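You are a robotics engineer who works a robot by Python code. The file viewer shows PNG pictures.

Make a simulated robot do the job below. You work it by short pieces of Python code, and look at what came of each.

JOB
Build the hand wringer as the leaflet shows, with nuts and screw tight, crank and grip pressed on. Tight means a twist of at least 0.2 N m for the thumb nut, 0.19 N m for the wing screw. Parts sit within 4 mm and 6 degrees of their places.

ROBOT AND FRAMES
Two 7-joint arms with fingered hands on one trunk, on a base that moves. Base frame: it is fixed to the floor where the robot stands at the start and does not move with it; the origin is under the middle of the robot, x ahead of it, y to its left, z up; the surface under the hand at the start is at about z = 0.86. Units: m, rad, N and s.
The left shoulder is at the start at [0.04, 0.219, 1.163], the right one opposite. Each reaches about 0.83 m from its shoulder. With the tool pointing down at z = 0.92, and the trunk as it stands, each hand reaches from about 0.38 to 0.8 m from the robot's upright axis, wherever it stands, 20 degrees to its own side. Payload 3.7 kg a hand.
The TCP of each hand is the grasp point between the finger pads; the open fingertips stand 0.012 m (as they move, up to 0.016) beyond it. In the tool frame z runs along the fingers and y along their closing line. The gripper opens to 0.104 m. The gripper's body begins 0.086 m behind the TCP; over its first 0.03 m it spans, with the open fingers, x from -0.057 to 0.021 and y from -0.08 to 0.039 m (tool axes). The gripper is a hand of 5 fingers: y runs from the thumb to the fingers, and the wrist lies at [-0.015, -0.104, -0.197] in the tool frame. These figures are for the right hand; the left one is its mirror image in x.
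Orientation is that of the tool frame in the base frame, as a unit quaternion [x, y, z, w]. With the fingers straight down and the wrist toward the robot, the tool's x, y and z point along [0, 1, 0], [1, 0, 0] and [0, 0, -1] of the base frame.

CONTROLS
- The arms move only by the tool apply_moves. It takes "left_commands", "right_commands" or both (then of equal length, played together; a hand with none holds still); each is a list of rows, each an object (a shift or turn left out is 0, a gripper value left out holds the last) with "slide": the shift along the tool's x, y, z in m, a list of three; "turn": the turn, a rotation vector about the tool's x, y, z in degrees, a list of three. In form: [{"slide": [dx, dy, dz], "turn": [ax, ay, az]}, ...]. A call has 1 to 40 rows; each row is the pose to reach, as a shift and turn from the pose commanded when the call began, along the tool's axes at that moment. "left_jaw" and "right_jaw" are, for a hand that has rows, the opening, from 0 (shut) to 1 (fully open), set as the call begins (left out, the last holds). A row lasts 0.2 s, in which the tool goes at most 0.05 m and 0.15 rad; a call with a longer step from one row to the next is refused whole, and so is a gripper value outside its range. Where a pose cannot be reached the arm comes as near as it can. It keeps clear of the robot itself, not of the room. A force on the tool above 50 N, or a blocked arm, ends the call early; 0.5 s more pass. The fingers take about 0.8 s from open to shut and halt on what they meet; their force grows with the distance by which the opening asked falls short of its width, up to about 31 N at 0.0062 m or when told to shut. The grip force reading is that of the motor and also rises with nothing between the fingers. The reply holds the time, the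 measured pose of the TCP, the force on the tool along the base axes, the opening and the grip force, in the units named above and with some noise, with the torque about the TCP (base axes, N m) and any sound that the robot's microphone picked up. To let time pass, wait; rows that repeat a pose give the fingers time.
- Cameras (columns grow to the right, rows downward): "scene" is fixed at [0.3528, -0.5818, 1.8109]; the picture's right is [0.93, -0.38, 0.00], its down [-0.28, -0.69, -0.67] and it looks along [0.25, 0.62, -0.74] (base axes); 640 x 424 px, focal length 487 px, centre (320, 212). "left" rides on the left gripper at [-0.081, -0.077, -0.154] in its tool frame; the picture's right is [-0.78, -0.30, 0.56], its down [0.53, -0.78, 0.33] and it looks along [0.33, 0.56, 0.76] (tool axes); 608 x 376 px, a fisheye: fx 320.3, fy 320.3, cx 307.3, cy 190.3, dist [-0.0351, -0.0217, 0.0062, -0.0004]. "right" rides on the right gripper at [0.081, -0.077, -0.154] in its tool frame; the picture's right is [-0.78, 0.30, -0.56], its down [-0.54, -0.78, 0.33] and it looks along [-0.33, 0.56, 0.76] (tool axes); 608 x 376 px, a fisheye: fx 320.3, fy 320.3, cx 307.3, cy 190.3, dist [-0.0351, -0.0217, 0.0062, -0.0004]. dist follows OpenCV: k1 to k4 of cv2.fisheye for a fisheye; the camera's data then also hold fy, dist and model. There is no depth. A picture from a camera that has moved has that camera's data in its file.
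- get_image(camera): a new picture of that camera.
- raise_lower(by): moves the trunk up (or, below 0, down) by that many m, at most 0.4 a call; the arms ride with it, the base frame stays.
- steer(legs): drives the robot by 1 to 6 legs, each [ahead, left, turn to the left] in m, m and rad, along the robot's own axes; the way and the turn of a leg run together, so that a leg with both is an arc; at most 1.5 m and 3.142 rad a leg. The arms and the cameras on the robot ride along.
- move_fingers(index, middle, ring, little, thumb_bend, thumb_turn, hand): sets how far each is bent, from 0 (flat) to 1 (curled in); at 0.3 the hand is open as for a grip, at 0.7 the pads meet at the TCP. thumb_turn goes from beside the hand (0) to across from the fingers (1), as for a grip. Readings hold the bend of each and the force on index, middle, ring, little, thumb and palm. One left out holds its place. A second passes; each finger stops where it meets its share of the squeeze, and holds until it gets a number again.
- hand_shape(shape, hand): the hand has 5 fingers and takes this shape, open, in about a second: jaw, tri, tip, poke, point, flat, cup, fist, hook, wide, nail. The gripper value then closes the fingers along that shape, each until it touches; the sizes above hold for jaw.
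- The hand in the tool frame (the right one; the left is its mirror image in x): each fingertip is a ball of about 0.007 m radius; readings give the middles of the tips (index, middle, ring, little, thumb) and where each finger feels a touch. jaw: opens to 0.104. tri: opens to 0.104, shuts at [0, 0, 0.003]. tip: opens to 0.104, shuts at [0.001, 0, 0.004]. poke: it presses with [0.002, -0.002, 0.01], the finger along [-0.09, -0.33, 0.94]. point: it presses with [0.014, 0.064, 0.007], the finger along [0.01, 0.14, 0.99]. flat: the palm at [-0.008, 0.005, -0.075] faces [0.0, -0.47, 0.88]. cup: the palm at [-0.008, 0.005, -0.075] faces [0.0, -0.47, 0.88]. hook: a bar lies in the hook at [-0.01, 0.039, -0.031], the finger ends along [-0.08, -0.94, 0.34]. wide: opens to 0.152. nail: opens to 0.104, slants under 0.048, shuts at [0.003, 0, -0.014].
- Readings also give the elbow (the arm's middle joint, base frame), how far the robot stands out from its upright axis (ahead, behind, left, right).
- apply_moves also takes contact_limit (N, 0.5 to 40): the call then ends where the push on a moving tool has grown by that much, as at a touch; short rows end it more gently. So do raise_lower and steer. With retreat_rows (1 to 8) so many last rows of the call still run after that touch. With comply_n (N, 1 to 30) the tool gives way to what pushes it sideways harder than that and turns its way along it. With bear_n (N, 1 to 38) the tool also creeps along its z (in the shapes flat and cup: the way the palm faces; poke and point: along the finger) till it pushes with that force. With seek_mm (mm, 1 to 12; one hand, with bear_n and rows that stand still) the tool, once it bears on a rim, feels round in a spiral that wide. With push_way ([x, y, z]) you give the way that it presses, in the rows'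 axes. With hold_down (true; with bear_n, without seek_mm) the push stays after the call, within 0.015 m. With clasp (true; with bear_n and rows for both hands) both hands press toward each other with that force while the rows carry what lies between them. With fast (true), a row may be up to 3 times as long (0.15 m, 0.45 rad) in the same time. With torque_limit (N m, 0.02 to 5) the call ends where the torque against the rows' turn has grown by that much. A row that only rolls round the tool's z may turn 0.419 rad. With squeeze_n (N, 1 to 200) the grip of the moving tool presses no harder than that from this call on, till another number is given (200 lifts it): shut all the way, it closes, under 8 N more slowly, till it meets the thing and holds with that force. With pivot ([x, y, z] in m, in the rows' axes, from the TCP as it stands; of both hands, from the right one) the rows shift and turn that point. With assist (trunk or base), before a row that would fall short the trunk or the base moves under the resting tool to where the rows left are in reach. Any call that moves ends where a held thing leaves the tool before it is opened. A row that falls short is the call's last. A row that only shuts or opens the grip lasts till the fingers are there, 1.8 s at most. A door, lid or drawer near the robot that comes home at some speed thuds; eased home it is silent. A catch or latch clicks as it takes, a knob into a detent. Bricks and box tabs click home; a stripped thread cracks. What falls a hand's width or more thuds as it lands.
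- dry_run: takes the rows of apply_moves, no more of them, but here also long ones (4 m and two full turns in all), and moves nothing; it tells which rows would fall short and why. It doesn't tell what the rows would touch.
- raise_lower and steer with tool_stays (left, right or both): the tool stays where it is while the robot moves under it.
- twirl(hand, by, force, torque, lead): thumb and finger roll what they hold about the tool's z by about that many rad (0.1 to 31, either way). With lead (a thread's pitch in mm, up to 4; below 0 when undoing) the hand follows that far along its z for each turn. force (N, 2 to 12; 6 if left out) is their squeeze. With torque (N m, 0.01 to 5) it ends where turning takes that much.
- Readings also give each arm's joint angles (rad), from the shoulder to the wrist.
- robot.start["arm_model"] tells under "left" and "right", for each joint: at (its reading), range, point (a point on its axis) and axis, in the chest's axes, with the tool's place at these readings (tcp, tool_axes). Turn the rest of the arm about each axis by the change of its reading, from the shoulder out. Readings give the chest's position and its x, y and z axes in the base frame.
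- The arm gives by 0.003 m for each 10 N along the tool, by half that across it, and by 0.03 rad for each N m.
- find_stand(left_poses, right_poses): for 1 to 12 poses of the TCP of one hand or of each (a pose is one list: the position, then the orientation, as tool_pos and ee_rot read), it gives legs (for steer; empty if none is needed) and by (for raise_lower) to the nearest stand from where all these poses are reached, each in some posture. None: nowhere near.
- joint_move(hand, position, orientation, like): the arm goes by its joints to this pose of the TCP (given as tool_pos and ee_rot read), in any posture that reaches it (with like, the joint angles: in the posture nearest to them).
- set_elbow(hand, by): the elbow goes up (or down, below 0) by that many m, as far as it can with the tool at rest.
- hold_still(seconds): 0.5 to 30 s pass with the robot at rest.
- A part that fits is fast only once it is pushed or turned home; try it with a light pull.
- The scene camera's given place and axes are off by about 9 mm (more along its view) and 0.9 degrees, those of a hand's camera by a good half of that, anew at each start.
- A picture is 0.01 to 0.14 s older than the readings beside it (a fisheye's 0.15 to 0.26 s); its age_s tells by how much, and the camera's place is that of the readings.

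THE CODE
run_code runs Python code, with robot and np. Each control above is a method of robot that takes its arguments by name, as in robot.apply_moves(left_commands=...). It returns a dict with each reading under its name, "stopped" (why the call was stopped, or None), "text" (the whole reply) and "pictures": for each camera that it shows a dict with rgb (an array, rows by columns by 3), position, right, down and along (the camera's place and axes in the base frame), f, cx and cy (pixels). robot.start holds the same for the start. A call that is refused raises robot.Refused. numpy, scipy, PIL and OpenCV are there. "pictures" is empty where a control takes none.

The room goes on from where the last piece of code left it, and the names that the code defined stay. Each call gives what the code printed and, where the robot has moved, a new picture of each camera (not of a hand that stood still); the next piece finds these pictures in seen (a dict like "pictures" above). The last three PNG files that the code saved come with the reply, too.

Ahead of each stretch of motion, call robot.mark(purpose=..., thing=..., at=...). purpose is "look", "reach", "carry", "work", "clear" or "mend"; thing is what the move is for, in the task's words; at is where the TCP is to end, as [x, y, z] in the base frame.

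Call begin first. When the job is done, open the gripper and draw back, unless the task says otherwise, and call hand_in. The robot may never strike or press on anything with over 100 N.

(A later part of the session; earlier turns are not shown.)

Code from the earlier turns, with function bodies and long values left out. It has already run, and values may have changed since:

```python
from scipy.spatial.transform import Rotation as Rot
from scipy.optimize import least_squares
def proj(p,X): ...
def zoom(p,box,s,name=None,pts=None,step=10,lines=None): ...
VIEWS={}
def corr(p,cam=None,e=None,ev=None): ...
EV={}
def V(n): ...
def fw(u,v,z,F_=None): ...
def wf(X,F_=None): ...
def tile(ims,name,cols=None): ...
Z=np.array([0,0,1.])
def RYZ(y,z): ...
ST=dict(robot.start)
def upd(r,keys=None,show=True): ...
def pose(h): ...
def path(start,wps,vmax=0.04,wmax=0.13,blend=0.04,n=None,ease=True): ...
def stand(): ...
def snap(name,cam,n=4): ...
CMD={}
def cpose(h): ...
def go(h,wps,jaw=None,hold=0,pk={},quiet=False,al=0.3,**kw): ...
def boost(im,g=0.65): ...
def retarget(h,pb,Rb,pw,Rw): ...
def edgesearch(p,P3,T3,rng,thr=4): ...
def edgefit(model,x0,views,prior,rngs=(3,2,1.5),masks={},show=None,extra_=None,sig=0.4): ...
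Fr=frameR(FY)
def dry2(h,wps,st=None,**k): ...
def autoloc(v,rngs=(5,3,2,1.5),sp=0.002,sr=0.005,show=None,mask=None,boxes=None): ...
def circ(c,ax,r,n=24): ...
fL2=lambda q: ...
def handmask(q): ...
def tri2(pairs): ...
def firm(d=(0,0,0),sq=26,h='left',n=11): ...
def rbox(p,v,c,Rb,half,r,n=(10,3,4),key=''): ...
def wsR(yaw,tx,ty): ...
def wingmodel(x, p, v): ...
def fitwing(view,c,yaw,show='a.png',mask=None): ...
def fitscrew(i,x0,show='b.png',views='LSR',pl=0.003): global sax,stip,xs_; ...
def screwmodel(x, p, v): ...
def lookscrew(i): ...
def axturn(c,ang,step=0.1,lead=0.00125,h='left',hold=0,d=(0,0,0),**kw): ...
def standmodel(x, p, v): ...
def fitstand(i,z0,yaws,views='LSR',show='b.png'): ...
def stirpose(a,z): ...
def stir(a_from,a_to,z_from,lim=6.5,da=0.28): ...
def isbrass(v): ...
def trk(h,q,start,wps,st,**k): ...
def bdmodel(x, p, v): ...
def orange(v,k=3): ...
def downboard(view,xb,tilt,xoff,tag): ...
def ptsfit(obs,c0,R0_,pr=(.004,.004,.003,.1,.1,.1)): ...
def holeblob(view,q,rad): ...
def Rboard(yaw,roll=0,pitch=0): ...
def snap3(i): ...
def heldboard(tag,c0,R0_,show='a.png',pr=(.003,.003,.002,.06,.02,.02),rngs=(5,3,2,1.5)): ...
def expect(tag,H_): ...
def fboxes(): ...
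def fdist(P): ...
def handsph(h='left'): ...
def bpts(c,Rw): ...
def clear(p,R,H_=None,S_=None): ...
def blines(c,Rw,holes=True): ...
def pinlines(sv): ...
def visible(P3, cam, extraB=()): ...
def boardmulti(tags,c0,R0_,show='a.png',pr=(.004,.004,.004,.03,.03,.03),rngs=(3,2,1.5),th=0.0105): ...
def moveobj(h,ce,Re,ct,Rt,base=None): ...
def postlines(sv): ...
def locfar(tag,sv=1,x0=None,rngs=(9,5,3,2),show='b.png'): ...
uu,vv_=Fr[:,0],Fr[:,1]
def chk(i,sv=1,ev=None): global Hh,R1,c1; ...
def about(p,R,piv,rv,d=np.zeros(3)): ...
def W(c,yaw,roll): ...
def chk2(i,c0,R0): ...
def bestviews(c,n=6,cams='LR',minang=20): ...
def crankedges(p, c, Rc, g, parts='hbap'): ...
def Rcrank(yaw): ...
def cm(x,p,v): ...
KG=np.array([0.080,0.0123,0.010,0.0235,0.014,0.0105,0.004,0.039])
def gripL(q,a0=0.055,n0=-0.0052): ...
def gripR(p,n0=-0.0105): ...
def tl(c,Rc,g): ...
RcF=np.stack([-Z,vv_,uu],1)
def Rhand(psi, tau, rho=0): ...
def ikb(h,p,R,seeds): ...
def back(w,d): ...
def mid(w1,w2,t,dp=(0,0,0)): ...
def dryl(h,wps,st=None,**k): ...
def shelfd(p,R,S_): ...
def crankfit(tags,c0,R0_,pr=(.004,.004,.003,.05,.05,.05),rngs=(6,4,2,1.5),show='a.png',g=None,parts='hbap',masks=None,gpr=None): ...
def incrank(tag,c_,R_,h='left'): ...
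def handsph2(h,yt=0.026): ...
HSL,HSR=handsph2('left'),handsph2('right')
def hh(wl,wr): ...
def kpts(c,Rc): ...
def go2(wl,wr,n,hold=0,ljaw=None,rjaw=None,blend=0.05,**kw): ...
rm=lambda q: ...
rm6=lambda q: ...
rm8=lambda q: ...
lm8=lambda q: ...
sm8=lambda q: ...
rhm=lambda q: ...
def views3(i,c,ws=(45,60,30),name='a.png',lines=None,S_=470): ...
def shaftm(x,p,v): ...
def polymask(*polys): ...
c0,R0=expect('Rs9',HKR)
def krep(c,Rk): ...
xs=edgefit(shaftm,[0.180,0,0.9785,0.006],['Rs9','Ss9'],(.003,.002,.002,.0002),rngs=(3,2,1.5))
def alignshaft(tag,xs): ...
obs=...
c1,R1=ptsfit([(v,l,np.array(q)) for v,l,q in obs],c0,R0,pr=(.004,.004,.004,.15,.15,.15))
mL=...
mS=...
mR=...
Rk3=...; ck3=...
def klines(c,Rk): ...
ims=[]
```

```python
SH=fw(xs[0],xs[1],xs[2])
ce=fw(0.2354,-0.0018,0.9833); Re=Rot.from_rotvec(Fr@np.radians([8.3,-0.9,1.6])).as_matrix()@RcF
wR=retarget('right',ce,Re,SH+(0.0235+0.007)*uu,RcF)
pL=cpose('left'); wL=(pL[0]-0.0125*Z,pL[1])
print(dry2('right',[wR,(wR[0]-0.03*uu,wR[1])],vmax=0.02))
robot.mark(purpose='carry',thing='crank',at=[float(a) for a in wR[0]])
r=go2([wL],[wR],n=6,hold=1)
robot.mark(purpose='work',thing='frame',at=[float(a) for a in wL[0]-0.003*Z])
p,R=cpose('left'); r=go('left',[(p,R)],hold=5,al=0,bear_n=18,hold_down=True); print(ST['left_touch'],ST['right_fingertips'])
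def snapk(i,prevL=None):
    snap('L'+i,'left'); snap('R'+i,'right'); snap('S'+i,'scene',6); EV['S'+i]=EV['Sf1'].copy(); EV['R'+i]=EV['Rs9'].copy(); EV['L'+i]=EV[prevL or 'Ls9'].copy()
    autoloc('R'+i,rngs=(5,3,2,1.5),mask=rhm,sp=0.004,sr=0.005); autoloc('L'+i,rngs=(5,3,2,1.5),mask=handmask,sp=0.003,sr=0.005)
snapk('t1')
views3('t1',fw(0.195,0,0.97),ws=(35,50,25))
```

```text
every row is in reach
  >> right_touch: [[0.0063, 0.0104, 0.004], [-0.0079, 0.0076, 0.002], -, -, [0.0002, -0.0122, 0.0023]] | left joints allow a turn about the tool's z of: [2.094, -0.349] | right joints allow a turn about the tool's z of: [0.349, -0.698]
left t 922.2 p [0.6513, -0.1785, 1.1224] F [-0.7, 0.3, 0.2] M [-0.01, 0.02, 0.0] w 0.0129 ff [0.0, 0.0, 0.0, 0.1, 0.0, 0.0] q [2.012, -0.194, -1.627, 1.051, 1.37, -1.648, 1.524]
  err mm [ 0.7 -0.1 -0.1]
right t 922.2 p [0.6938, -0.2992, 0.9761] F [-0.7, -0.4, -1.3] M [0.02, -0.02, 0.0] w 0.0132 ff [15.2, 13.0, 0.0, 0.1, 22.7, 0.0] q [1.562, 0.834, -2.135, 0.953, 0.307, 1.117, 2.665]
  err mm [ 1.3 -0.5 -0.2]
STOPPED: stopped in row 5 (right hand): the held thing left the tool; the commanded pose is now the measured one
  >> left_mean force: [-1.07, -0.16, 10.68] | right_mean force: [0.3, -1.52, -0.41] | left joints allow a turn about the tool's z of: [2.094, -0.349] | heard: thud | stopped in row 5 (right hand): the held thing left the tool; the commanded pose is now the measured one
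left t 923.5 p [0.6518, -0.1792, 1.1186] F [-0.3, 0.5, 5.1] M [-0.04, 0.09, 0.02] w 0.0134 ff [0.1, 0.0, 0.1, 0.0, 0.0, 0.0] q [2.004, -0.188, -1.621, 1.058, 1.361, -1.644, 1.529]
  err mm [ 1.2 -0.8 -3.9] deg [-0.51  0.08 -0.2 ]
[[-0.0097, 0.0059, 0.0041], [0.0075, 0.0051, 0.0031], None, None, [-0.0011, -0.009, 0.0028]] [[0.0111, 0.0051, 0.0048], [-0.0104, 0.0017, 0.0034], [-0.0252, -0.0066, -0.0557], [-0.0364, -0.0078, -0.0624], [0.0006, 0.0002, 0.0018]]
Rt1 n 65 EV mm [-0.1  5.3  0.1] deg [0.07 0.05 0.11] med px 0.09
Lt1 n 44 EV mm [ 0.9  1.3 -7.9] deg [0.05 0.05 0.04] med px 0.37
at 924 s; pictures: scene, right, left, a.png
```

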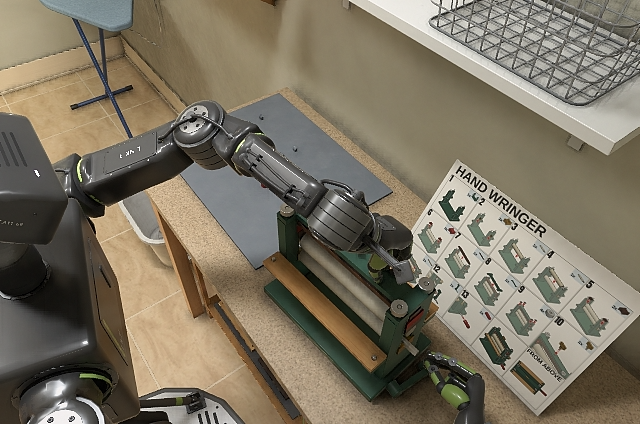

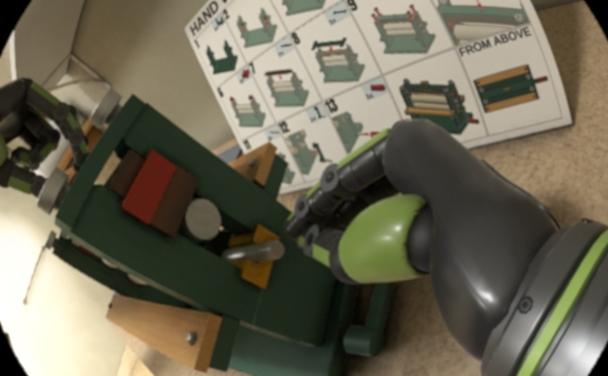

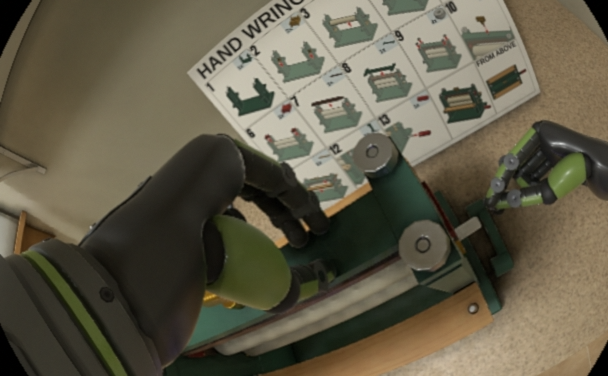

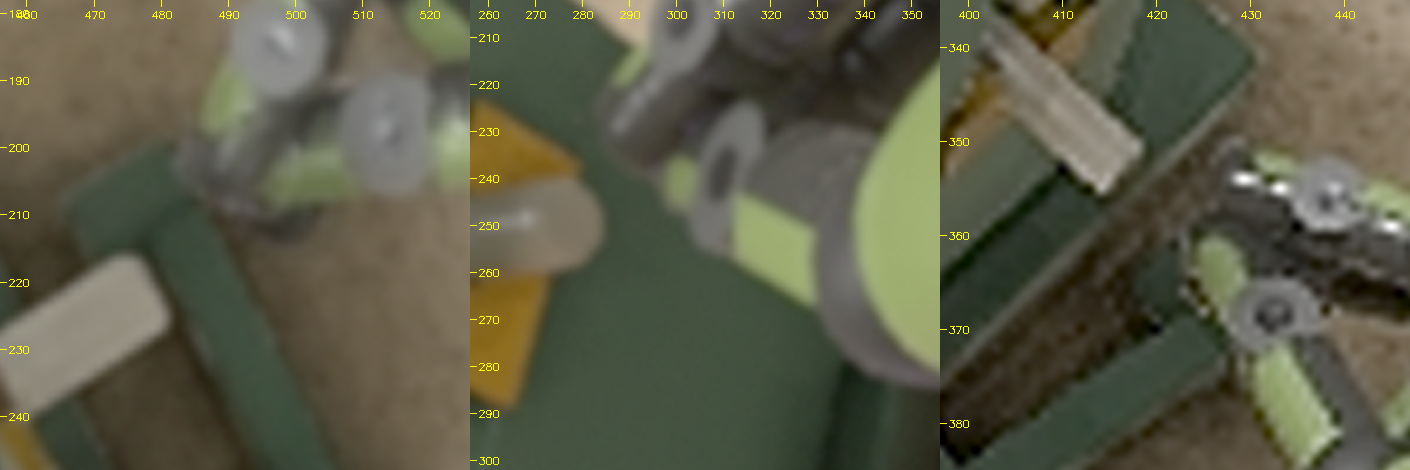

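```python
EV['Lt1']=EV['Ls9'].copy()
ims=[]
for n,bx,s in(('Lt1',(440,170,560,300),4),('Rt1',(310,260,440,376),4.2),('St1',(375,340,455,410),6)):
    vv=dict(V(n)); vv['rgb']=boost(vv['rgb'],0.55); ims.append(zoom(vv,bx,s))
tile(ims,'a.png')
print(pose('right'),ST['right_fingertips'],ST['right_finger forces'])
```

```text
(array([ 0.6945, -0.2994,  0.9785]), array([[ 0.0169,  0.9539, -0.2996],
       [ 0.2385,  0.2872,  0.9277],
       [ 0.971 , -0.0871, -0.2227]])) [[0.0111, 0.0051, 0.0048], [-0.0104, 0.0017, 0.0034], [-0.0252, -0.0066, -0.0557], [-0.0364, -0.0078, -0.0624], [0.0006, 0.0002, 0.0018]] [0.0, 0.0, 0.0, 0.0, 0.0, 0.1]
at 924 s; pictures: a.png
```

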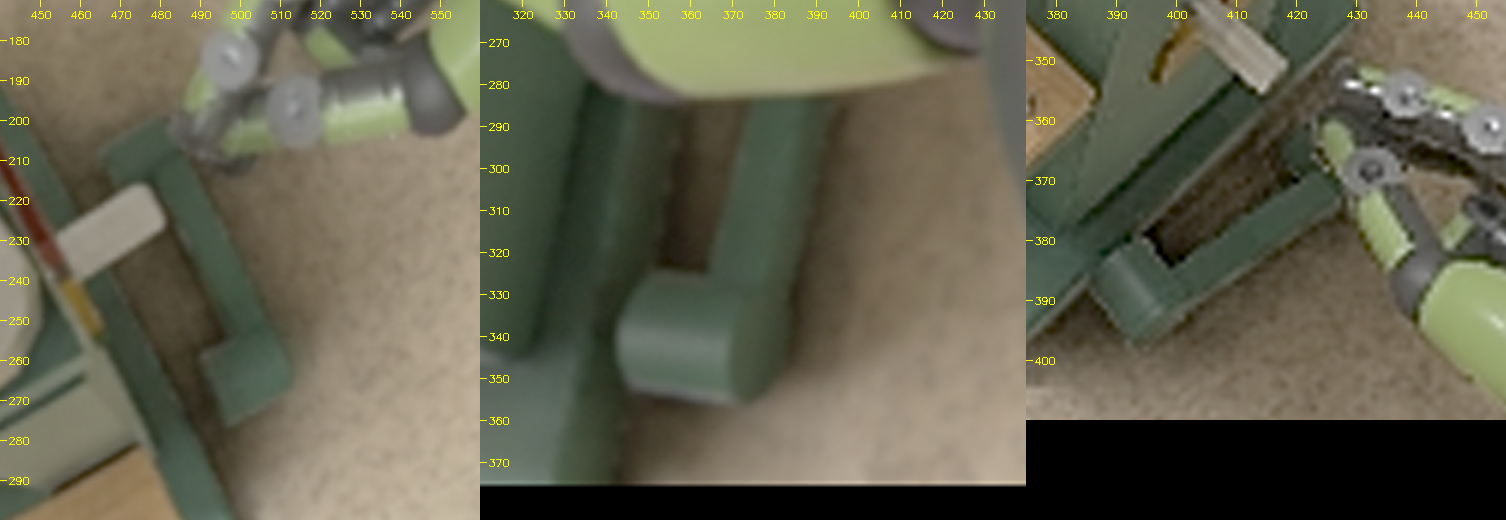

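```python
Rs_=np.stack([vv_,Z,uu],1)
obs=[('Lt1',(0,0,0),(509,258)),('Lt1',(0,0,-0.0235),(493,267.5)),('Lt1',(0.08,0,-0.0235),(468,213)),('Rt1',(0,0,-0.0235),(348.5,338.5)),('Rt1',(0,0,0),(376.5,341.5)),('St1',(0,0,-0.0235),(390,383)),('St1',(0,0,0),(398,393))]
c1,R1=ptsfit([(v,l,np.array(q)) for v,l,q in obs],fw(0.195,-0.05,0.8745),Rs_,pr=(.02,.02,.002,.05,.2,.05))
def krep2(c,Rk): print('hub face',np.round(wf(c)*1000,1),'boss face',np.round(wf(c+0.08*Rk[:,0])*1000,1),'a',np.round(Fr.T@Rk[:,0],3),'n',np.round(Fr.T@Rk[:,2],3))
krep2(c1,R1)
mL=polymask([(482,196),(560,150),(560,210),(500,215),(486,210)],[(450,225),(474,214),(483,226),(457,241)])
mR=polymask([(300,200),(470,200),(470,280),(380,286),(340,286)])
mS=polymask([(423,355),(460,350),(460,400),(436,390),(423,368)])
kc2,kR2=crankfit(['Lt1','Rt1','St1'],c1,R1,pr=(.002,.002,.001,.02,.03,.02),rngs=(3,2,1.5),parts='hba',masks={'Lt1':mL,'Rt1':mR,'St1':mS}); krep2(kc2,kR2)
```

```text
res [-1.7  0.5 -2.  -0.5 -1.1 -0.3  0.9  0.1 -1.9  1.6  2.8  2.1  2.9  2.6]
hub face [196.5 -39.6 878.7] boss face [204.2  39.6 870.3] a [ 0.095  0.99  -0.106] n [ 0.99  -0.106 -0.097]
n {'Lt1': 38, 'Rt1': 29, 'St1': 19} med res px 0.34
hub face [199.4 -38.8 880.8] boss face [203.8  41.  877.8] a [ 0.055  0.998 -0.037] n [ 0.996 -0.058 -0.074]
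at 924 s; pictures: a.png
```

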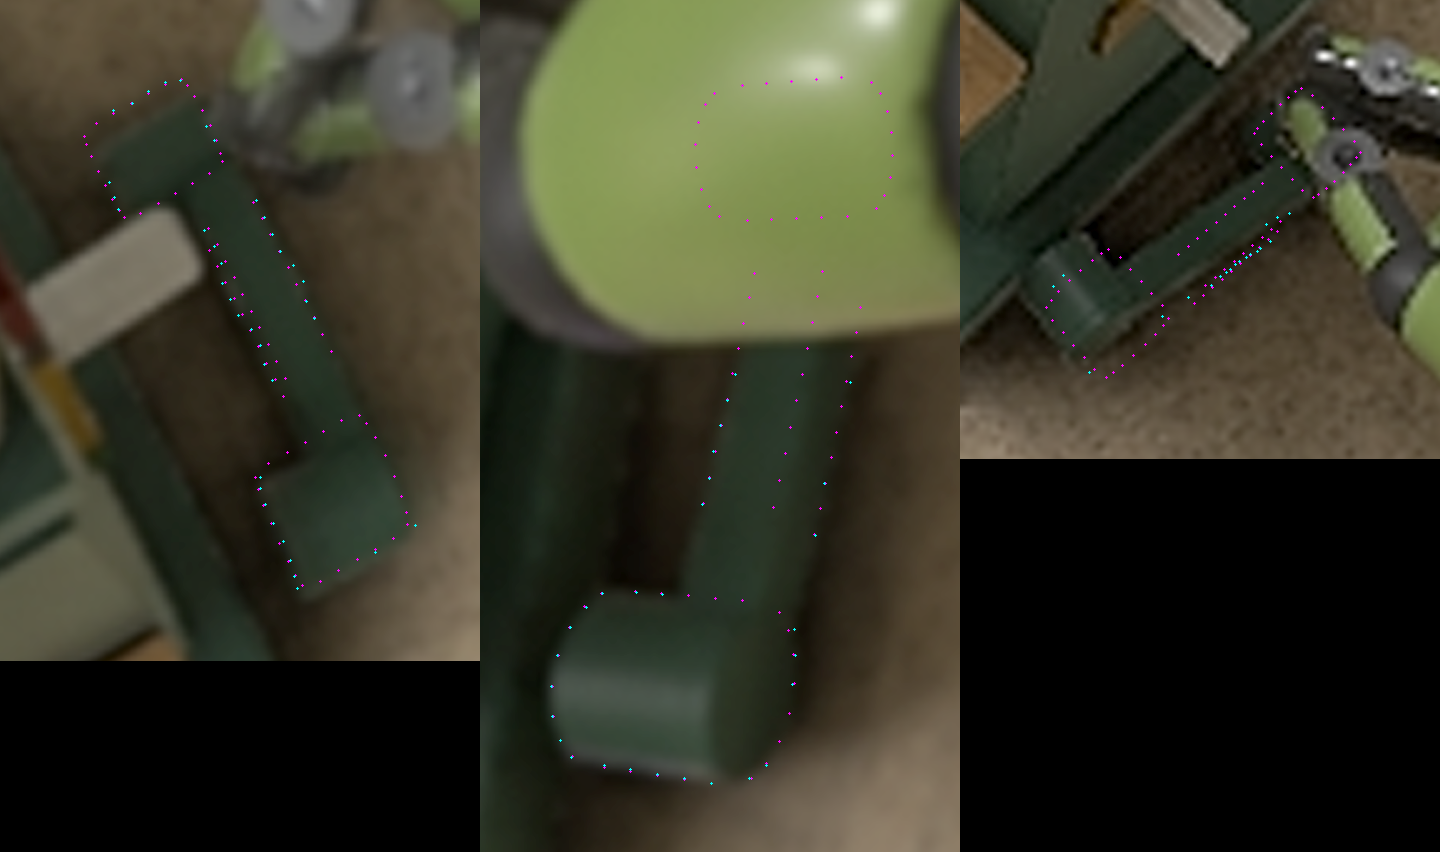

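```python
def Rpinch(nh,p):
    nh=np.array([nh[0],nh[1],0.]); nh/=np.linalg.norm(nh); p=np.radians(p); return RYZ(np.cross(Z,nh),-nh*np.cos(p)-Z*np.sin(p))
nh=Fr@np.array([0.997,-0.075,0]); pinp=fw(0.2015,0.041,0.872)+0.027*nh
Rp=Rpinch(nh,55); gp=(pinp-0.004*Rp[:,2],Rp)
pR=pose('right'); CMD.pop('right',None)
wps=[(pR[0]+0.035*uu+0.015*vv_-0.012*Z,mid(pR,gp,0.45)[1]),back(gp,0.05)]
for a,b in path(pR,wps+[gp],vmax=0.03): print(np.round(wf(a)*1000),clear(a,b,S_=HSR),round(((a+HSR[:,:3]@b.T)[:,2]-HSR[:,3]).min()*1000-862))
up=(fw(0.285,0.03,0.914),Rpinch(nh,95))
print(dry2('right',wps+[gp,up]))
Rreg=Rcrank(19-90); print(np.round(Fr.T@Rreg,2))
```

```text
[215.   5. 976.] hand [(26.2, 'shaft', 14), (50.7, 'brkR', 0)] 75
[228.  11. 971.] hand [(36.4, 'shaft', 14), (63.0, 'brkR', 0)] 79
[239.  17. 963.] hand [(47.6, 'shaft', 14), (73.7, 'postR', 0)] 78
[246.  23. 951.] hand [(57.8, 'shaft', 14), (80.7, 'postR', 0)] 72
[252.  28. 937.] hand [(69.4, 'shaft', 14), (86.2, 'postR', 0)] 58
[254.  33. 922.] hand [(78.9, 'shaft', 15), (86.1, 'base', 0)] 45
[248.  37. 901.] hand [(73.2, 'base', 0), (81.8, 'shaft', 17)] 24
[236.  38. 883.] hand [(58.8, 'base', 0), (72.0, 'postR', 0)] 6
[231.  39. 875.] hand [(53.0, 'base', 0), (66.5, 'postR', 0)] -2
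right hand would fall short: row 12, 13, 14 (row 12: joint 3, 7 at its end (1 is at the shoulder); short by 0.005 m and 0.07 rad; another posture of the arm reaches the last pose; with assist the robot looks for a place from which
[[-0. -1.  0.]
 [ 1. -0.  0.]
 [ 0.  0.  1.]]
at 924 s; pictures: scene
```

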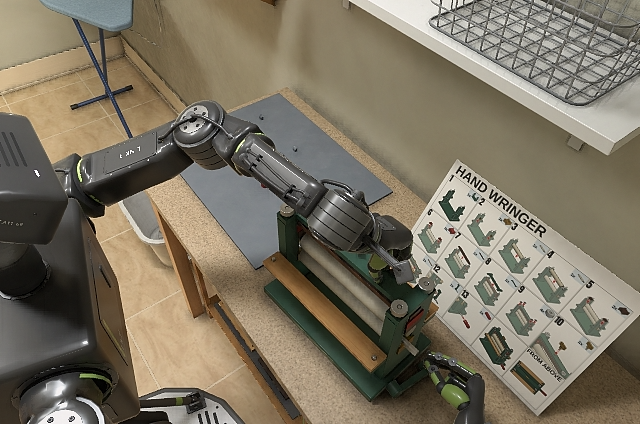

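```python
def gripRA(p,a0=0.024,n0=-0.0052):
    p=np.radians(p); R=RYZ([0,1,0],[np.sin(p),0,-np.cos(p)]); return np.array([a0,0,n0])-0.0036*R[:,2],R
GA=gripRA(8)
def chain(yawk=0,pu=80):
    a_=Rot.from_rotvec(np.radians(yawk)*Z).as_matrix()@vv_; Ru=np.stack([a_,np.cross(Z,a_),Z],1); cb_=fw(0.275,0.035,0.8855); cu=cb_-0.08*a_
    up=(cb_+0.029*Z,Rpinch(np.cross(a_,Z),pu)); rg=tl(cu,Ru,GA); pre=tl(fw(0.24,0,0.981),RcF,GA); fin=tl(fw(0.186,0,0.981),RcF,GA)
    return [back(gp,0.05),gp,up,(up[0]+0.03*Z,up[1]),(rg[0]+0.05*Z,rg[1]),rg,(rg[0]+0.05*Z,rg[1]),mid(rg,pre,0.6,(0,0,0.05)),pre,fin]
qR=np.array(ST['right_joint angles']); print(qR)
for nm,q0 in(('now',qR),('flip',ikb('right',*back(gp,0.05),[np.array([1.2,0.8,-1.2,0.9,1.9,-1.0,-0.2])])[0][2])):
  for yk in(0,35):
    print(nm,yk,q0); C=chain(yk); q=q0.copy(); s=pose('right') if nm=='now' else C[0]
    for w in C:
        q,emax,worst,els=trk('right',q,s,[w],stand(),vmax=0.05,wmax=0.2); s=w; print('  ',np.round(q,2),emax,worst[0],np.round(els[-1],2))
print(dryl('right',chain(0,72),vmax=0.06,wmax=0.2)); print(dryl('right',chain(35,72),vmax=0.06,wmax=0.2))
```

```text
[ 1.559  0.829 -2.135  0.944  0.307  1.122  2.667]
now 0 [ 1.559  0.829 -2.135  0.944  0.307  1.122  2.667]
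   [ 1.75  0.73 -2.36  0.97 -0.06  0.74  2.54] 0 0.21 [ 0.41 -0.49  1.19]
   [ 1.67  0.71 -2.33  1.03 -0.04  0.62  2.5 ] 0 0.24 [ 0.41 -0.48  1.17]
   [ 1.96  0.65 -2.57  1.19 -0.45  0.47  2.71] 0 0.0 [ 0.41 -0.47  1.24]
   [ 2.03  0.66 -2.57  1.2  -0.48  0.52  2.76] 0 0.0 [ 0.4  -0.47  1.25]
   [ 1.7   0.62 -2.1   0.69 -0.5   1.5   1.11] 0 0.07 [ 0.43 -0.46  1.18]
   [ 1.6   0.6  -2.09  0.64 -0.49  1.45  1.04] 0 0.47 [ 0.43 -0.45  1.15]
   [ 1.7   0.62 -2.1   0.69 -0.5   1.5   1.11] 0 0.46 [ 0.43 -0.46  1.18]
   [ 1.44  0.49 -1.99  0.13  0.05  1.81  2.08] 2.6 0.1 [ 0.45 -0.42  1.11]
   [ 1.38  0.65 -2.22  0.49  0.56  1.47  2.59] 2.28 0.1 [ 0.42 -0.47  1.09]
   [ 1.49  0.76 -2.23  0.91  0.54  1.21  2.48] 0 0.34 [ 0.4  -0.49  1.12]
now 35 [ 1.559  0.829 -2.135  0.944  0.307  1.122  2.667]
   [ 1.75  0.73 -2.36  0.97 -0.06  0.74  2.54] 0 0.21 [ 0.41 -0.49  1.19]
   [ 1.67  0.71 -2.33  1.03 -0.04  0.62  2.5 ] 0 0.24 [ 0.41 -0.48  1.17]
   [ 1.68  0.53 -2.31  0.59 -0.24  1.15  1.95] 0 0.24 [ 0.44 -0.43  1.17]
   [ 1.74  0.53 -2.32  0.61 -0.26  1.18  1.99] 0 0.25 [ 0.44 -0.44  1.19]
   [ 1.59  0.34 -2.3   0.13 -0.48  1.93  0.41] 3.22 0.08 [ 0.47 -0.38  1.15]
   [ 1.51  0.33 -2.33  0.13 -0.44  1.85  0.38] 3.42 0.1 [ 0.46 -0.38  1.12]
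   [ 1.59  0.33 -2.36  0.13 -0.43  1.93  0.41] 3.28 0.08 [ 0.47 -0.38  1.15]
   [ 1.45  0.49 -2.22  0.13  0.3   1.91  1.93] 7.57 0.01 [ 0.45 -0.42  1.11]
   [ 1.4   0.64 -2.32  0.49  0.65  1.48  2.57] 5.96 0.1 [ 0.42 -0.46  1.1 ]
   [ 1.53  0.73 -2.33  0.91  0.63  1.23  2.44] 0 0.24 [ 0.41 -0.49  1.13]
flip 0 [ 1.13  0.77 -0.97  0.97  1.83 -1.06 -0.12]
   [ 1.13  0.77 -0.97  0.97  1.83 -1.06 -0.12] 0 0.94 [ 0.38 -0.5   1.06]
   [ 1.04  0.75 -0.99  1.03  1.81 -0.95 -0.09] 0 1.0 [ 0.38 -0.49  1.04]
   [ 1.23  0.82 -1.13  1.19  1.46 -1.01 -0.  ] 0 0.99 [ 0.38 -0.51  1.09]
   [ 1.28  0.82 -1.12  1.2   1.47 -1.07  0.02] 0 0.94 [ 0.38 -0.51  1.1 ]
   [ 1.35  0.62 -1.04  0.69  1.81 -1.75 -1.85] 0 0.26 [ 0.42 -0.46  1.11]
   [ 1.28  0.6  -1.05  0.64  1.8  -1.68 -1.93] 0 0.29 [ 0.42 -0.45  1.09]
   [ 1.35  0.62 -1.04  0.69  1.81 -1.75 -1.85] 0 0.26 [ 0.42 -0.46  1.11]
   [ 1.36  0.47 -0.58  0.13  1.83 -1.86 -0.99] 2.59 0.1 [ 0.45 -0.42  1.11]
   [ 1.2   0.46 -0.33  0.03  1.92 -1.7  -0.4 ] 2.28 0.0 [ 0.44 -0.42  1.07]
   [ 1.19  0.38 -0.43  0.03  2.01 -1.71 -0.41] 3.07 0.0 [ 0.44 -0.4   1.06]
flip 35 [ 1.13  0.77 -0.97  0.97  1.83 -1.06 -0.12]
   [ 1.13  0.77 -0.97  0.97  1.83 -1.06 -0.12] 0 0.94 [ 0.38 -0.5   1.06]
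   [ 1.04  0.75 -0.99  1.03  1.81 -0.95 -0.09] 0 1.0 [ 0.38 -0.49  1.04]
   [ 1.34  0.56 -1.04  0.59  1.75 -1.38 -0.96] 0 0.55 [ 0.43 -0.44  1.1 ]
   [ 1.38  0.57 -1.05  0.61  1.75 -1.42 -0.92] 0 0.58 [ 0.43 -0.44  1.11]
   [ 1.52  0.35 -1.25  0.13  1.65 -1.99 -2.69] 3.22 0.02 [ 0.47 -0.38  1.15]
   [ 1.44  0.35 -1.22  0.13  1.62 -1.91 -2.72] 3.42 0.06 [ 0.46 -0.38  1.12]
   [ 1.52  0.35 -1.25  0.13  1.65 -1.99 -2.69] 3.28 0.02 [ 0.47 -0.38  1.15]
   [ 1.39  0.5  -1.39  0.13  2.67 -1.91 -1.16] 7.57 0.0 [ 0.45 -0.42  1.11]
   [ 1.21  0.47 -1.28  0.03  2.86 -1.69 -0.41] 5.96 0.0 [ 0.44 -0.41  1.06]
   [ 1.2   0.39 -1.28  0.03  2.86 -1.7  -0.42] 3.07 0.0 [ 0.44 -0.39  1.05]
(30, 'right hand would fall short: row 19, 20, 21, 22, 23, 24, 25, 26, 27, 28, 29, 30 (row 19: the arm is stretched; short by 0.003 m and 0.07 rad; another posture of the arm reaches the last pose; with assist the robot looks for a place from which the rows are in reach)')
(34, 'right hand would fall short: row 9, 10, 11, 12, 13, 14, 15, 16, 17, 18, 19, 20, 21, 22, 23, 24, 25, 26, 27, 28, 29, 30, 31, 32, 33, 34 (row 9: the arm is stretched; short by 0.012 m and 0.087 rad; another posture of the arm reaches the last pose; with assist the robot looks for a place from which the rows are in reach)')
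at 924 s; pictures: scene
```

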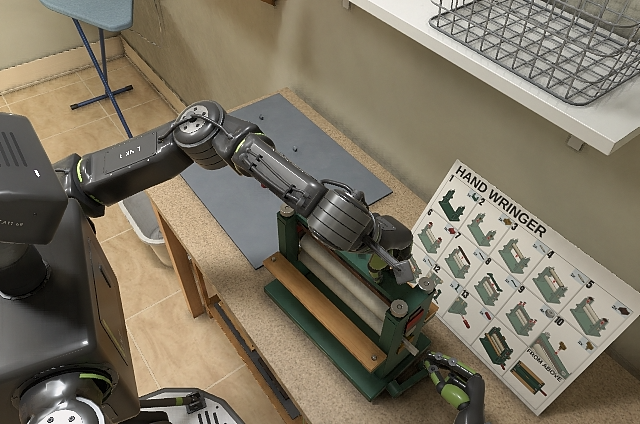

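```python
def chain(yawk,pu,ub,vb,p0=47):
    Rp=Rpinch(nh,p0); gp=(pinp-0.004*Rp[:,2],Rp)
    a_=Rot.from_rotvec(np.radians(yawk)*Z).as_matrix()@vv_; Ru=np.stack([a_,np.cross(Z,a_),Z],1); cb_=fw(ub,vb,0.8855); cu=cb_-0.08*a_
    up=(cb_+0.029*Z,Rpinch(np.cross(a_,Z),pu)); rg=tl(cu,Ru,GA); pre=tl(fw(0.235,0,0.981),RcF,GA); fin=tl(fw(0.186,0,0.981),RcF,GA)
    return [back(gp,0.04),gp,up,(rg[0]+0.05*Z,rg[1]),rg,(rg[0]+0.04*Z,rg[1]),mid(rg,pre,0.55,tuple(0.04*Z-0.06*vv_)),pre,fin]
for yk,pu,ub,vb in((0,70,0.26,0.02),(0,80,0.27,0.02),(0,90,0.28,0.02),(0,90,0.28,-0.03),(10,100,0.29,-0.02),(20,110,0.30,-0.03),(-10,70,0.26,0.0)):
    print(yk,pu,ub,vb,dryl('right',chain(yk,pu,ub,vb),vmax=0.06,wmax=0.2))
```

```text
0 70 0.26 0.02 (29, 'every row is in reach')
0 80 0.27 0.02 (29, 'every row is in reach')
0 90 0.28 0.02 (30, 'right hand would fall short: row 8, 23, 24, 25, 26 (row 8: joint 3, 7 at its end (1 is at the shoulder); short by 0.004 m and 0.052 rad; another posture of the arm reaches the last pose; with assist the robot looks for a place from which the rows are in reach)')
0 90 0.28 -0.03 (30, 'right hand would fall short: row 8, 9 (row 8: joint 3, 7 at its end (1 is at the shoulder); short by 0.015 m and 0.14 rad; another posture of the arm reaches the last pose; with assist the robot looks for a place from which the rows are in reach)')
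10 100 0.29 -0.02 (32, 'right hand would fall short: row 9, 23, 24, 25, 26, 27, 28, 29, 30, 31 (row 9: joint 3, 7 at its end (1 is at the shoulder); short by 0.007 m and 0.087 rad; another posture of the arm reaches the last pose; with assist the robot looks for a place from which the rows are in reach)')
20 110 0.3 -0.03 (33, 'right hand would fall short: row 21, 22, 23, 24, 25, 26, 27, 28, 29, 30, 31, 32, 33 (row 21: joint 6 at its end (1 is at the shoulder); short by 0.003 m and 0.07 rad; another posture of the arm reaches the last pose; with assist the robot looks for a place from which the rows are in reach)')
-10 70 0.26 0.0 (28, 'every row is in reach')
at 924 s; pictures: scene
```

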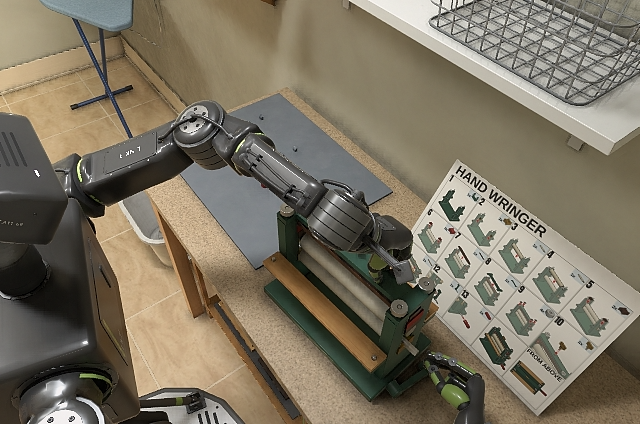

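```python
Rp=Rpinch(nh,47); gp=(pinp-0.004*Rp[:,2],Rp)
robot.mark(purpose='mend',thing='crank',at=[float(a) for a in gp[0]])
r=upd(robot.hand_shape(shape='tip',hand='right')); CMD.pop('right',None); pR=pose('right')
wps=[(pR[0]+0.035*uu+0.012*vv_-0.015*Z,mid(pR,gp,0.45)[1]),back(gp,0.04)]
r=go('right',wps,pk=dict(vmax=0.025),jaw=0.26,hold=3,al=0,contact_limit=4); print(ST['right_fingertips'])
snapk('t2'); EV['Lt2']=EV['Ls9'].copy()
views3('t2',fw(0.21,0.02,0.872),ws=(55,75,36),lines=klines(kc2,kR2))
```

```text
>> left_mean force: [-0.5, 0.26, 3.91] | right_mean force: [0.19, -0.47, -0.08] | right joints allow a turn about the tool's z of: [0.349, -0.349]
right t 929.4 p [0.7439, -0.338, 0.906] F [-0.3, -0.1, 0.0] M [0.0, -0.02, -0.01] w 0.0294 ff [0.1, 0.0, 0.0, 0.1, 0.0, 0.0] q [1.616, 0.721, -2.244, 0.815, 0.028, 0.887, 2.489]
  err mm [-0.2 -1.   1.8] deg [ 0.17 -0.17 -0.01]
[[0.0007, 0.0214, 0.0032], [-0.0083, -0.0032, -0.0459], [-0.0238, -0.0076, -0.0558], [-0.0362, -0.0084, -0.0612], [0.0, -0.0219, 0.003]]
Rt2 n 34 EV mm [-3.6  4.7  1.6] deg [-0.   -0.35 -0.4 ] med px 0.19
Lt2 n 44 EV mm [-0.5  1.9 -0.9] deg [-0.16  0.02 -0.25] med px 0.24
at 929 s; pictures: scene, right, a.png
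```

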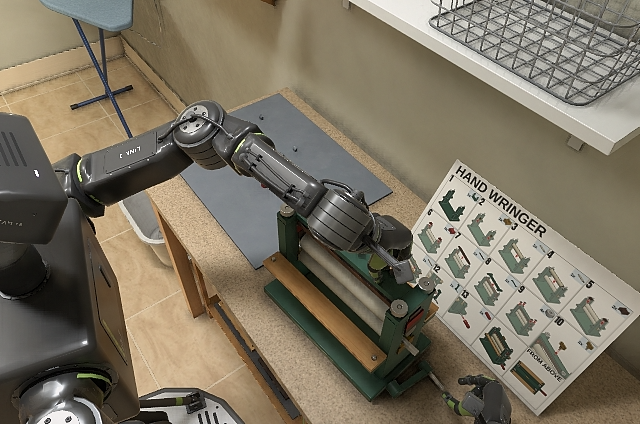

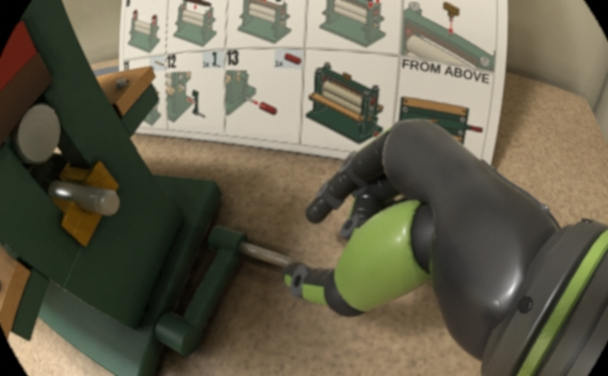

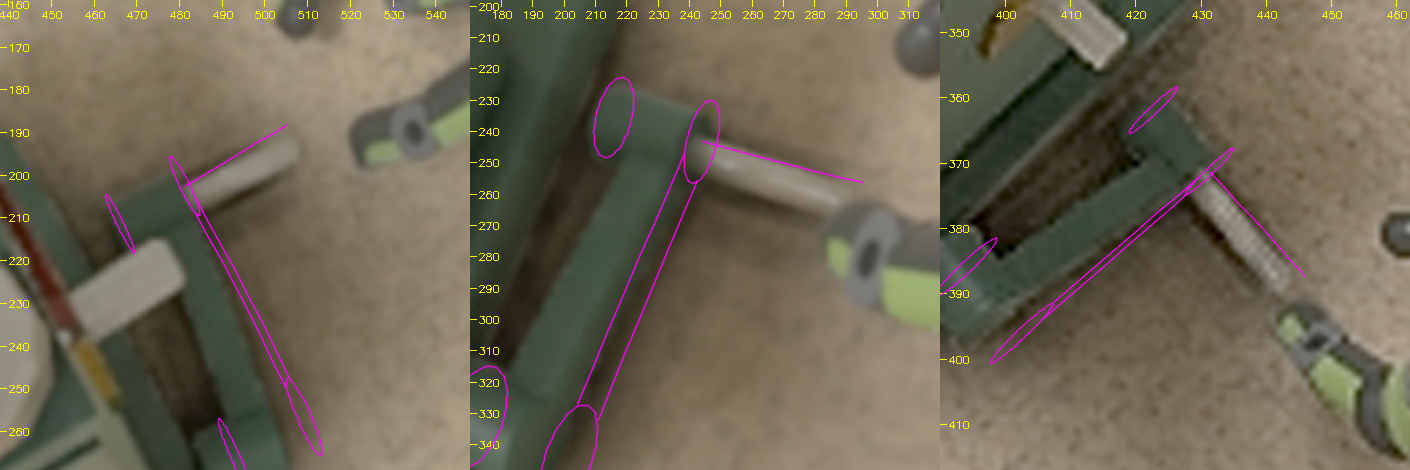

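```python
def lying(x):
    a_=Rot.from_rotvec(x[2]*Z).as_matrix()@vv_; a_=a_-0.031*Z; a_/=np.linalg.norm(a_); n_=np.cross(a_,Z); n_/=np.linalg.norm(n_)
    return fw(x[0],x[1],0.8745+x[3]),np.stack([a_,np.cross(n_,a_),n_],1)
res_={}
for tag,mk in(('Rt2',polymask([(283,262),(300,258),(340,262),(360,215),(608,115),(608,376),(300,376),(283,290)])),('Lt2',polymask([(450,225),(474,214),(483,226),(457,241)])),('St2',lambda q:q[:,0]<443)):
    x=edgefit(lambda x,p,v:crankedges(p,*lying(x),KG),[0.196,-0.040,-0.11,0],[tag],(.004,.004,.05,.0003),rngs=(5,3,2,1.5),masks={tag:mk},show={'R':'a.png','L':'b.png','S':None}[tag[0]])
    c,Rk=lying(x); res_[tag]=(c,Rk); print(tag,np.round(x[:2]*1000,1),np.round(np.degrees(x[2]),1),'pin pt',np.round(wf(c+0.08*Rk[:,0]+0.028*Rk[:,2])*1000,1))
pm,Rm=pose('right'); TR=pm+np.array(ST['right_fingertips'])[[0,4]]@Rm.T; print('tips',[np.round(wf(t)*1000,1) for t in TR])
for tag in('Lt2','St2','Rt2'): print(tag,np.round(proj(V(tag),TR),1).tolist())
vv=dict(V('Rt2')); vv['rgb']=boost(vv['rgb'],0.9); zoom(vv,(150,40,500,160),4,'c.png',step=0);
```

```text
n {'Rt2': 40} med res px 0.25
Rt2 [192.7 -39.2] -8.6 pin pt [232.4  35.7 872.1]
n {'Lt2': 51} med res px 0.47
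Lt2 [191.  -40.8] -8.4 pin pt [230.4  34.2 871.9]
n {'St2': 77} med res px 0.28
St2 [189.8 -40.2] -8.1 pin pt [228.8  35.  872. ]
tips [array([258.2,  57.8, 904.2]), array([255.6,  14.6, 903.7])]
Lt2 [[505.9, 161.1], [523.6, 189.7]]
St2 [[462.2, 380.5], [446.7, 394.8]]
Rt2 [[319.1, 212.8], [299.7, 274.6]]
at 929 s; pictures: a.png, b.png, c.png
```

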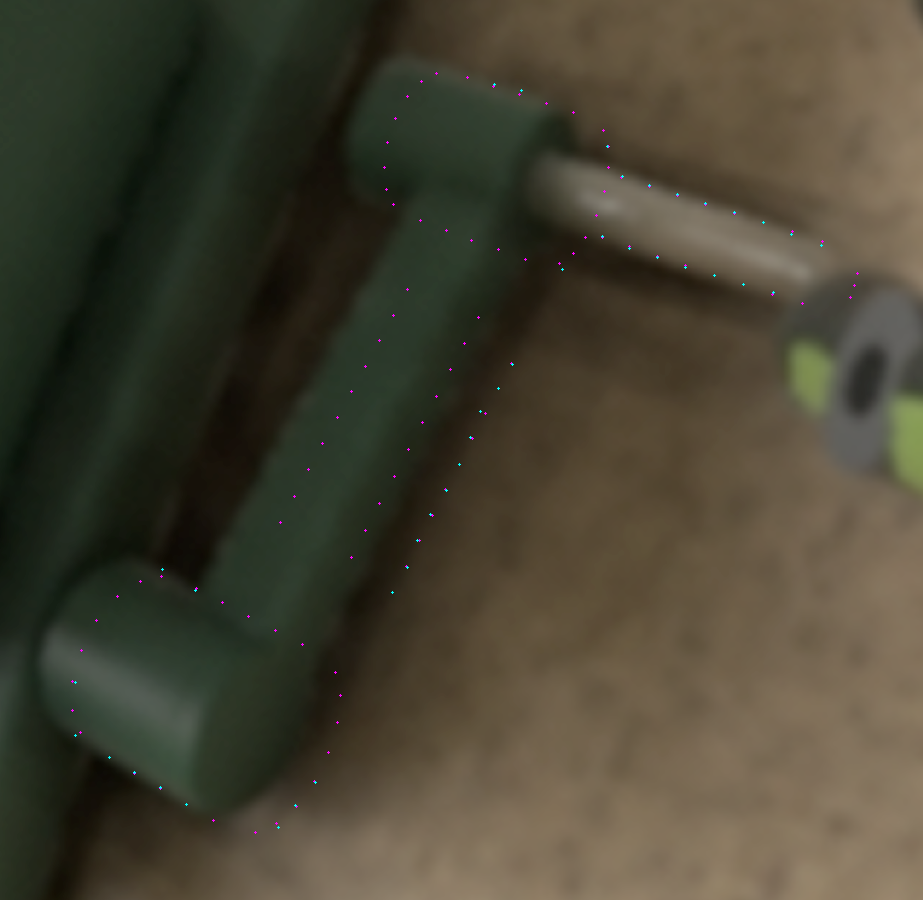

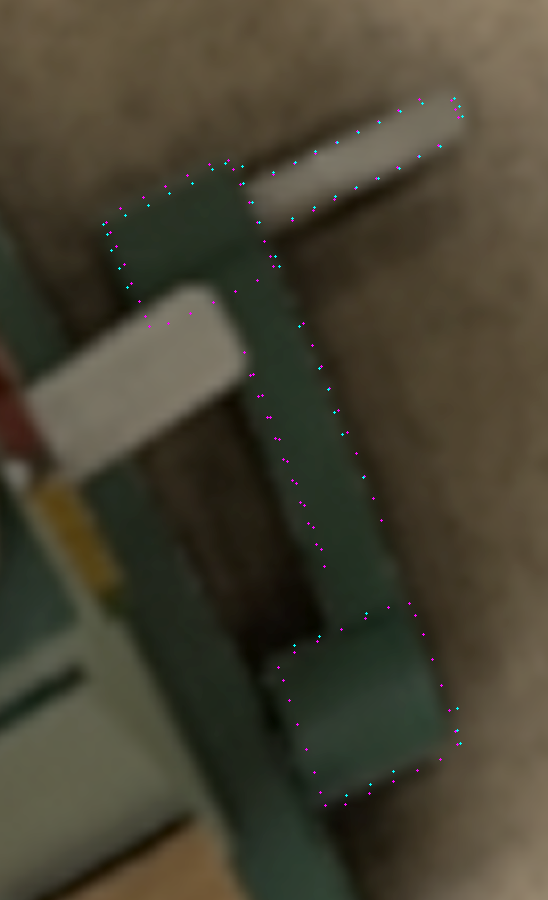

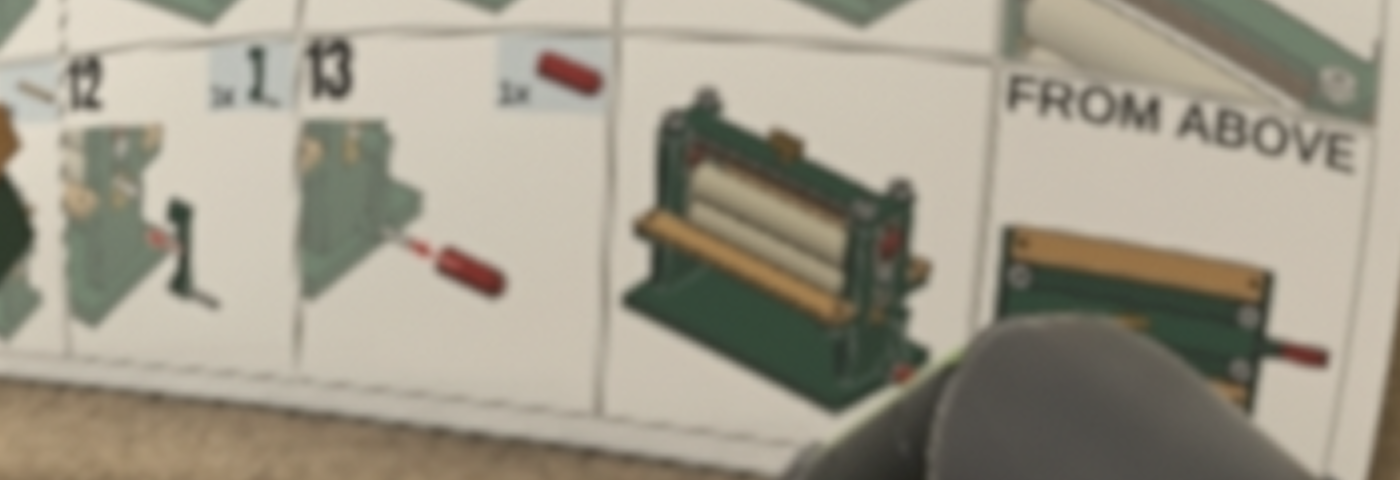

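```python
ck,Rk=res_['Lt2']; nh=Rk[:,2]; pinp=fw(0.2295,0.0346+0.0027,0.872)
Rp=Rpinch(nh,47); gp=(pinp-0.0032*Rp[:,2]-0.0005*Z,Rp)
w=retarget('right',pm,Rm,*gp)
r=go('right',[(w[0]+0.015*Z+0.008*nh,w[1]),w],pk=dict(vmax=0.008,blend=0.005),jaw=0.2,hold=2,al=0,contact_limit=2); print(ST['right_fingertips'],ST.get('right_touch'))
snap('Lt3','left'); snap('Rt3','right'); snap('St3','scene',6); EV['St3']=EV['Sf1'].copy(); EV['Lt3']=EV['Ls9'].copy()
pm,Rm=pose('right'); TR=pm+np.array(ST['right_fingertips'])[[0,4]]@Rm.T; print('tips',[np.round(wf(t)*1000,1) for t in TR])
views3('t3',fw(0.225,0.035,0.872),ws=(30,60,22))
```

```text
>> left_mean force: [-0.26, -0.09, 3.64] | right_mean force: [0.18, 0.05, 0.76] | right_touch: [-, -, -, -, [-0.0048, -0.02, 0.0118]] | right joints allow a turn about the tool's z of: [0.349, -0.524]
right t 932.6 p [0.7349, -0.311, 0.8731] F [-0.7, -0.2, 1.3] M [0.0, 0.01, -0.03] w 0.02 ff [0.0, 0.0, 0.0, 0.1, 1.3, 0.1] q [1.593, 0.754, -2.236, 0.998, 0.038, 0.667, 2.489]
  err mm [-0.9 -0.4  1.1] deg [0.24 0.08 0.08]
[[0.0017, 0.0186, 0.0038], [-0.0096, -0.004, -0.0466], [-0.0252, -0.0064, -0.0552], [-0.0359, -0.0084, -0.0612], [0.0007, -0.0173, 0.0035]] [None, None, None, None, [-0.0048, -0.02, 0.0118]]
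tips [array([229.7,  55.5, 871.4]), array([225.4,  19.8, 871.1])]
at 933 s; pictures: scene, right, a.png
```

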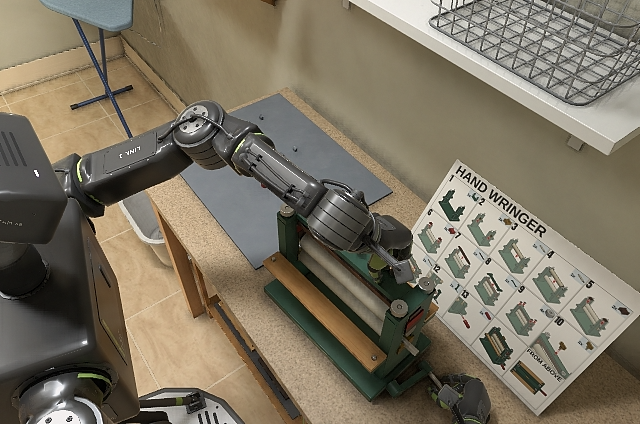

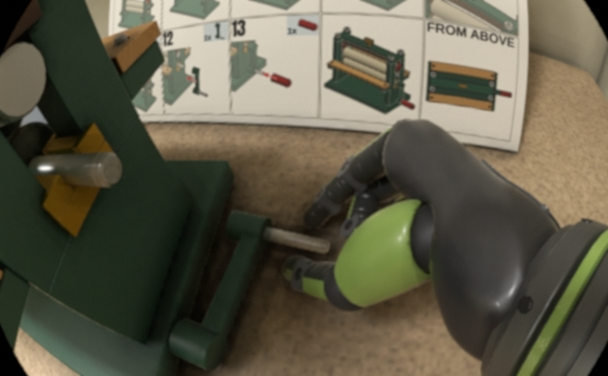

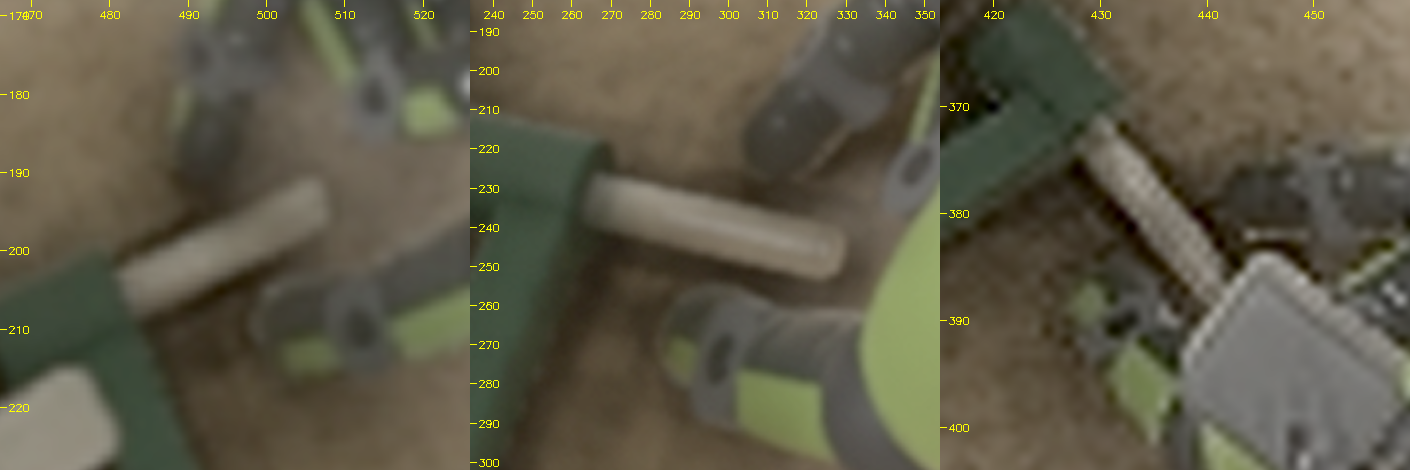

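```python
p,R=cpose('right'); p=pose('right')[0]*[0,0,1]+p*[1,1,0]+0.0007*Z+0.002*nh; 
r=go('right',[(p,R)],jaw=0.0,hold=9,al=0,squeeze_n=5); print(ST['right_fingertips'],ST.get('right_touch'))
P0=p+0.0035*R[:,2]
def pw(du,dz,pp):
    Rn=Rpinch(nh,pp); return (P0+du*nh+dz*Z-0.0035*Rn[:,2],Rn)
if ST['right_finger forces'][0]>2 and ST['right_width']>0.002:
    r=go('right',[pw(0.006,0.018,52),pw(0.018,0.032,62),pw(0.032,0.038,77)],pk=dict(vmax=0.006,wmax=0.07),hold=3,al=0); print(ST['right_fingertips'],ST.get('right_touch'))
snap('Lt4','left'); snap('Rt4','right'); snap('St4','scene',6); EV['St4']=EV['Sf1'].copy(); EV['Lt4']=EV['Ls9'].copy()
views3('t4',fw(0.235,0.0,0.885),ws=(55,110,36))
```

```text
>> left_mean force: [-0.53, -0.19, 3.48] | right_mean force: [0.18, -0.53, 4.74] | right joints allow a turn about the tool's z of: [0.349, -0.524]
right t 935.1 p [0.7362, -0.3128, 0.8735] F [-0.1, 0.8, 0.7] M [-0.01, 0.03, 0.01] w 0.0001 ff [0.0, 0.1, 0.0, 0.0, 0.1, 0.0] q [1.599, 0.752, -2.241, 0.997, 0.033, 0.667, 2.496]
  err mm [ 0.  -0.2 -0.3] deg [-0.06  0.18 -0.05]
[[0.0005, 0.0054, 0.0041], [-0.009, -0.0037, -0.0478], [-0.0244, -0.0072, -0.0566], [-0.0364, -0.0085, -0.0624], [-0.0008, -0.0046, 0.0028]] [None, None, None, None, [-0.0048, -0.02, 0.0118]]
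at 936 s; pictures: scene, right, a.png
```

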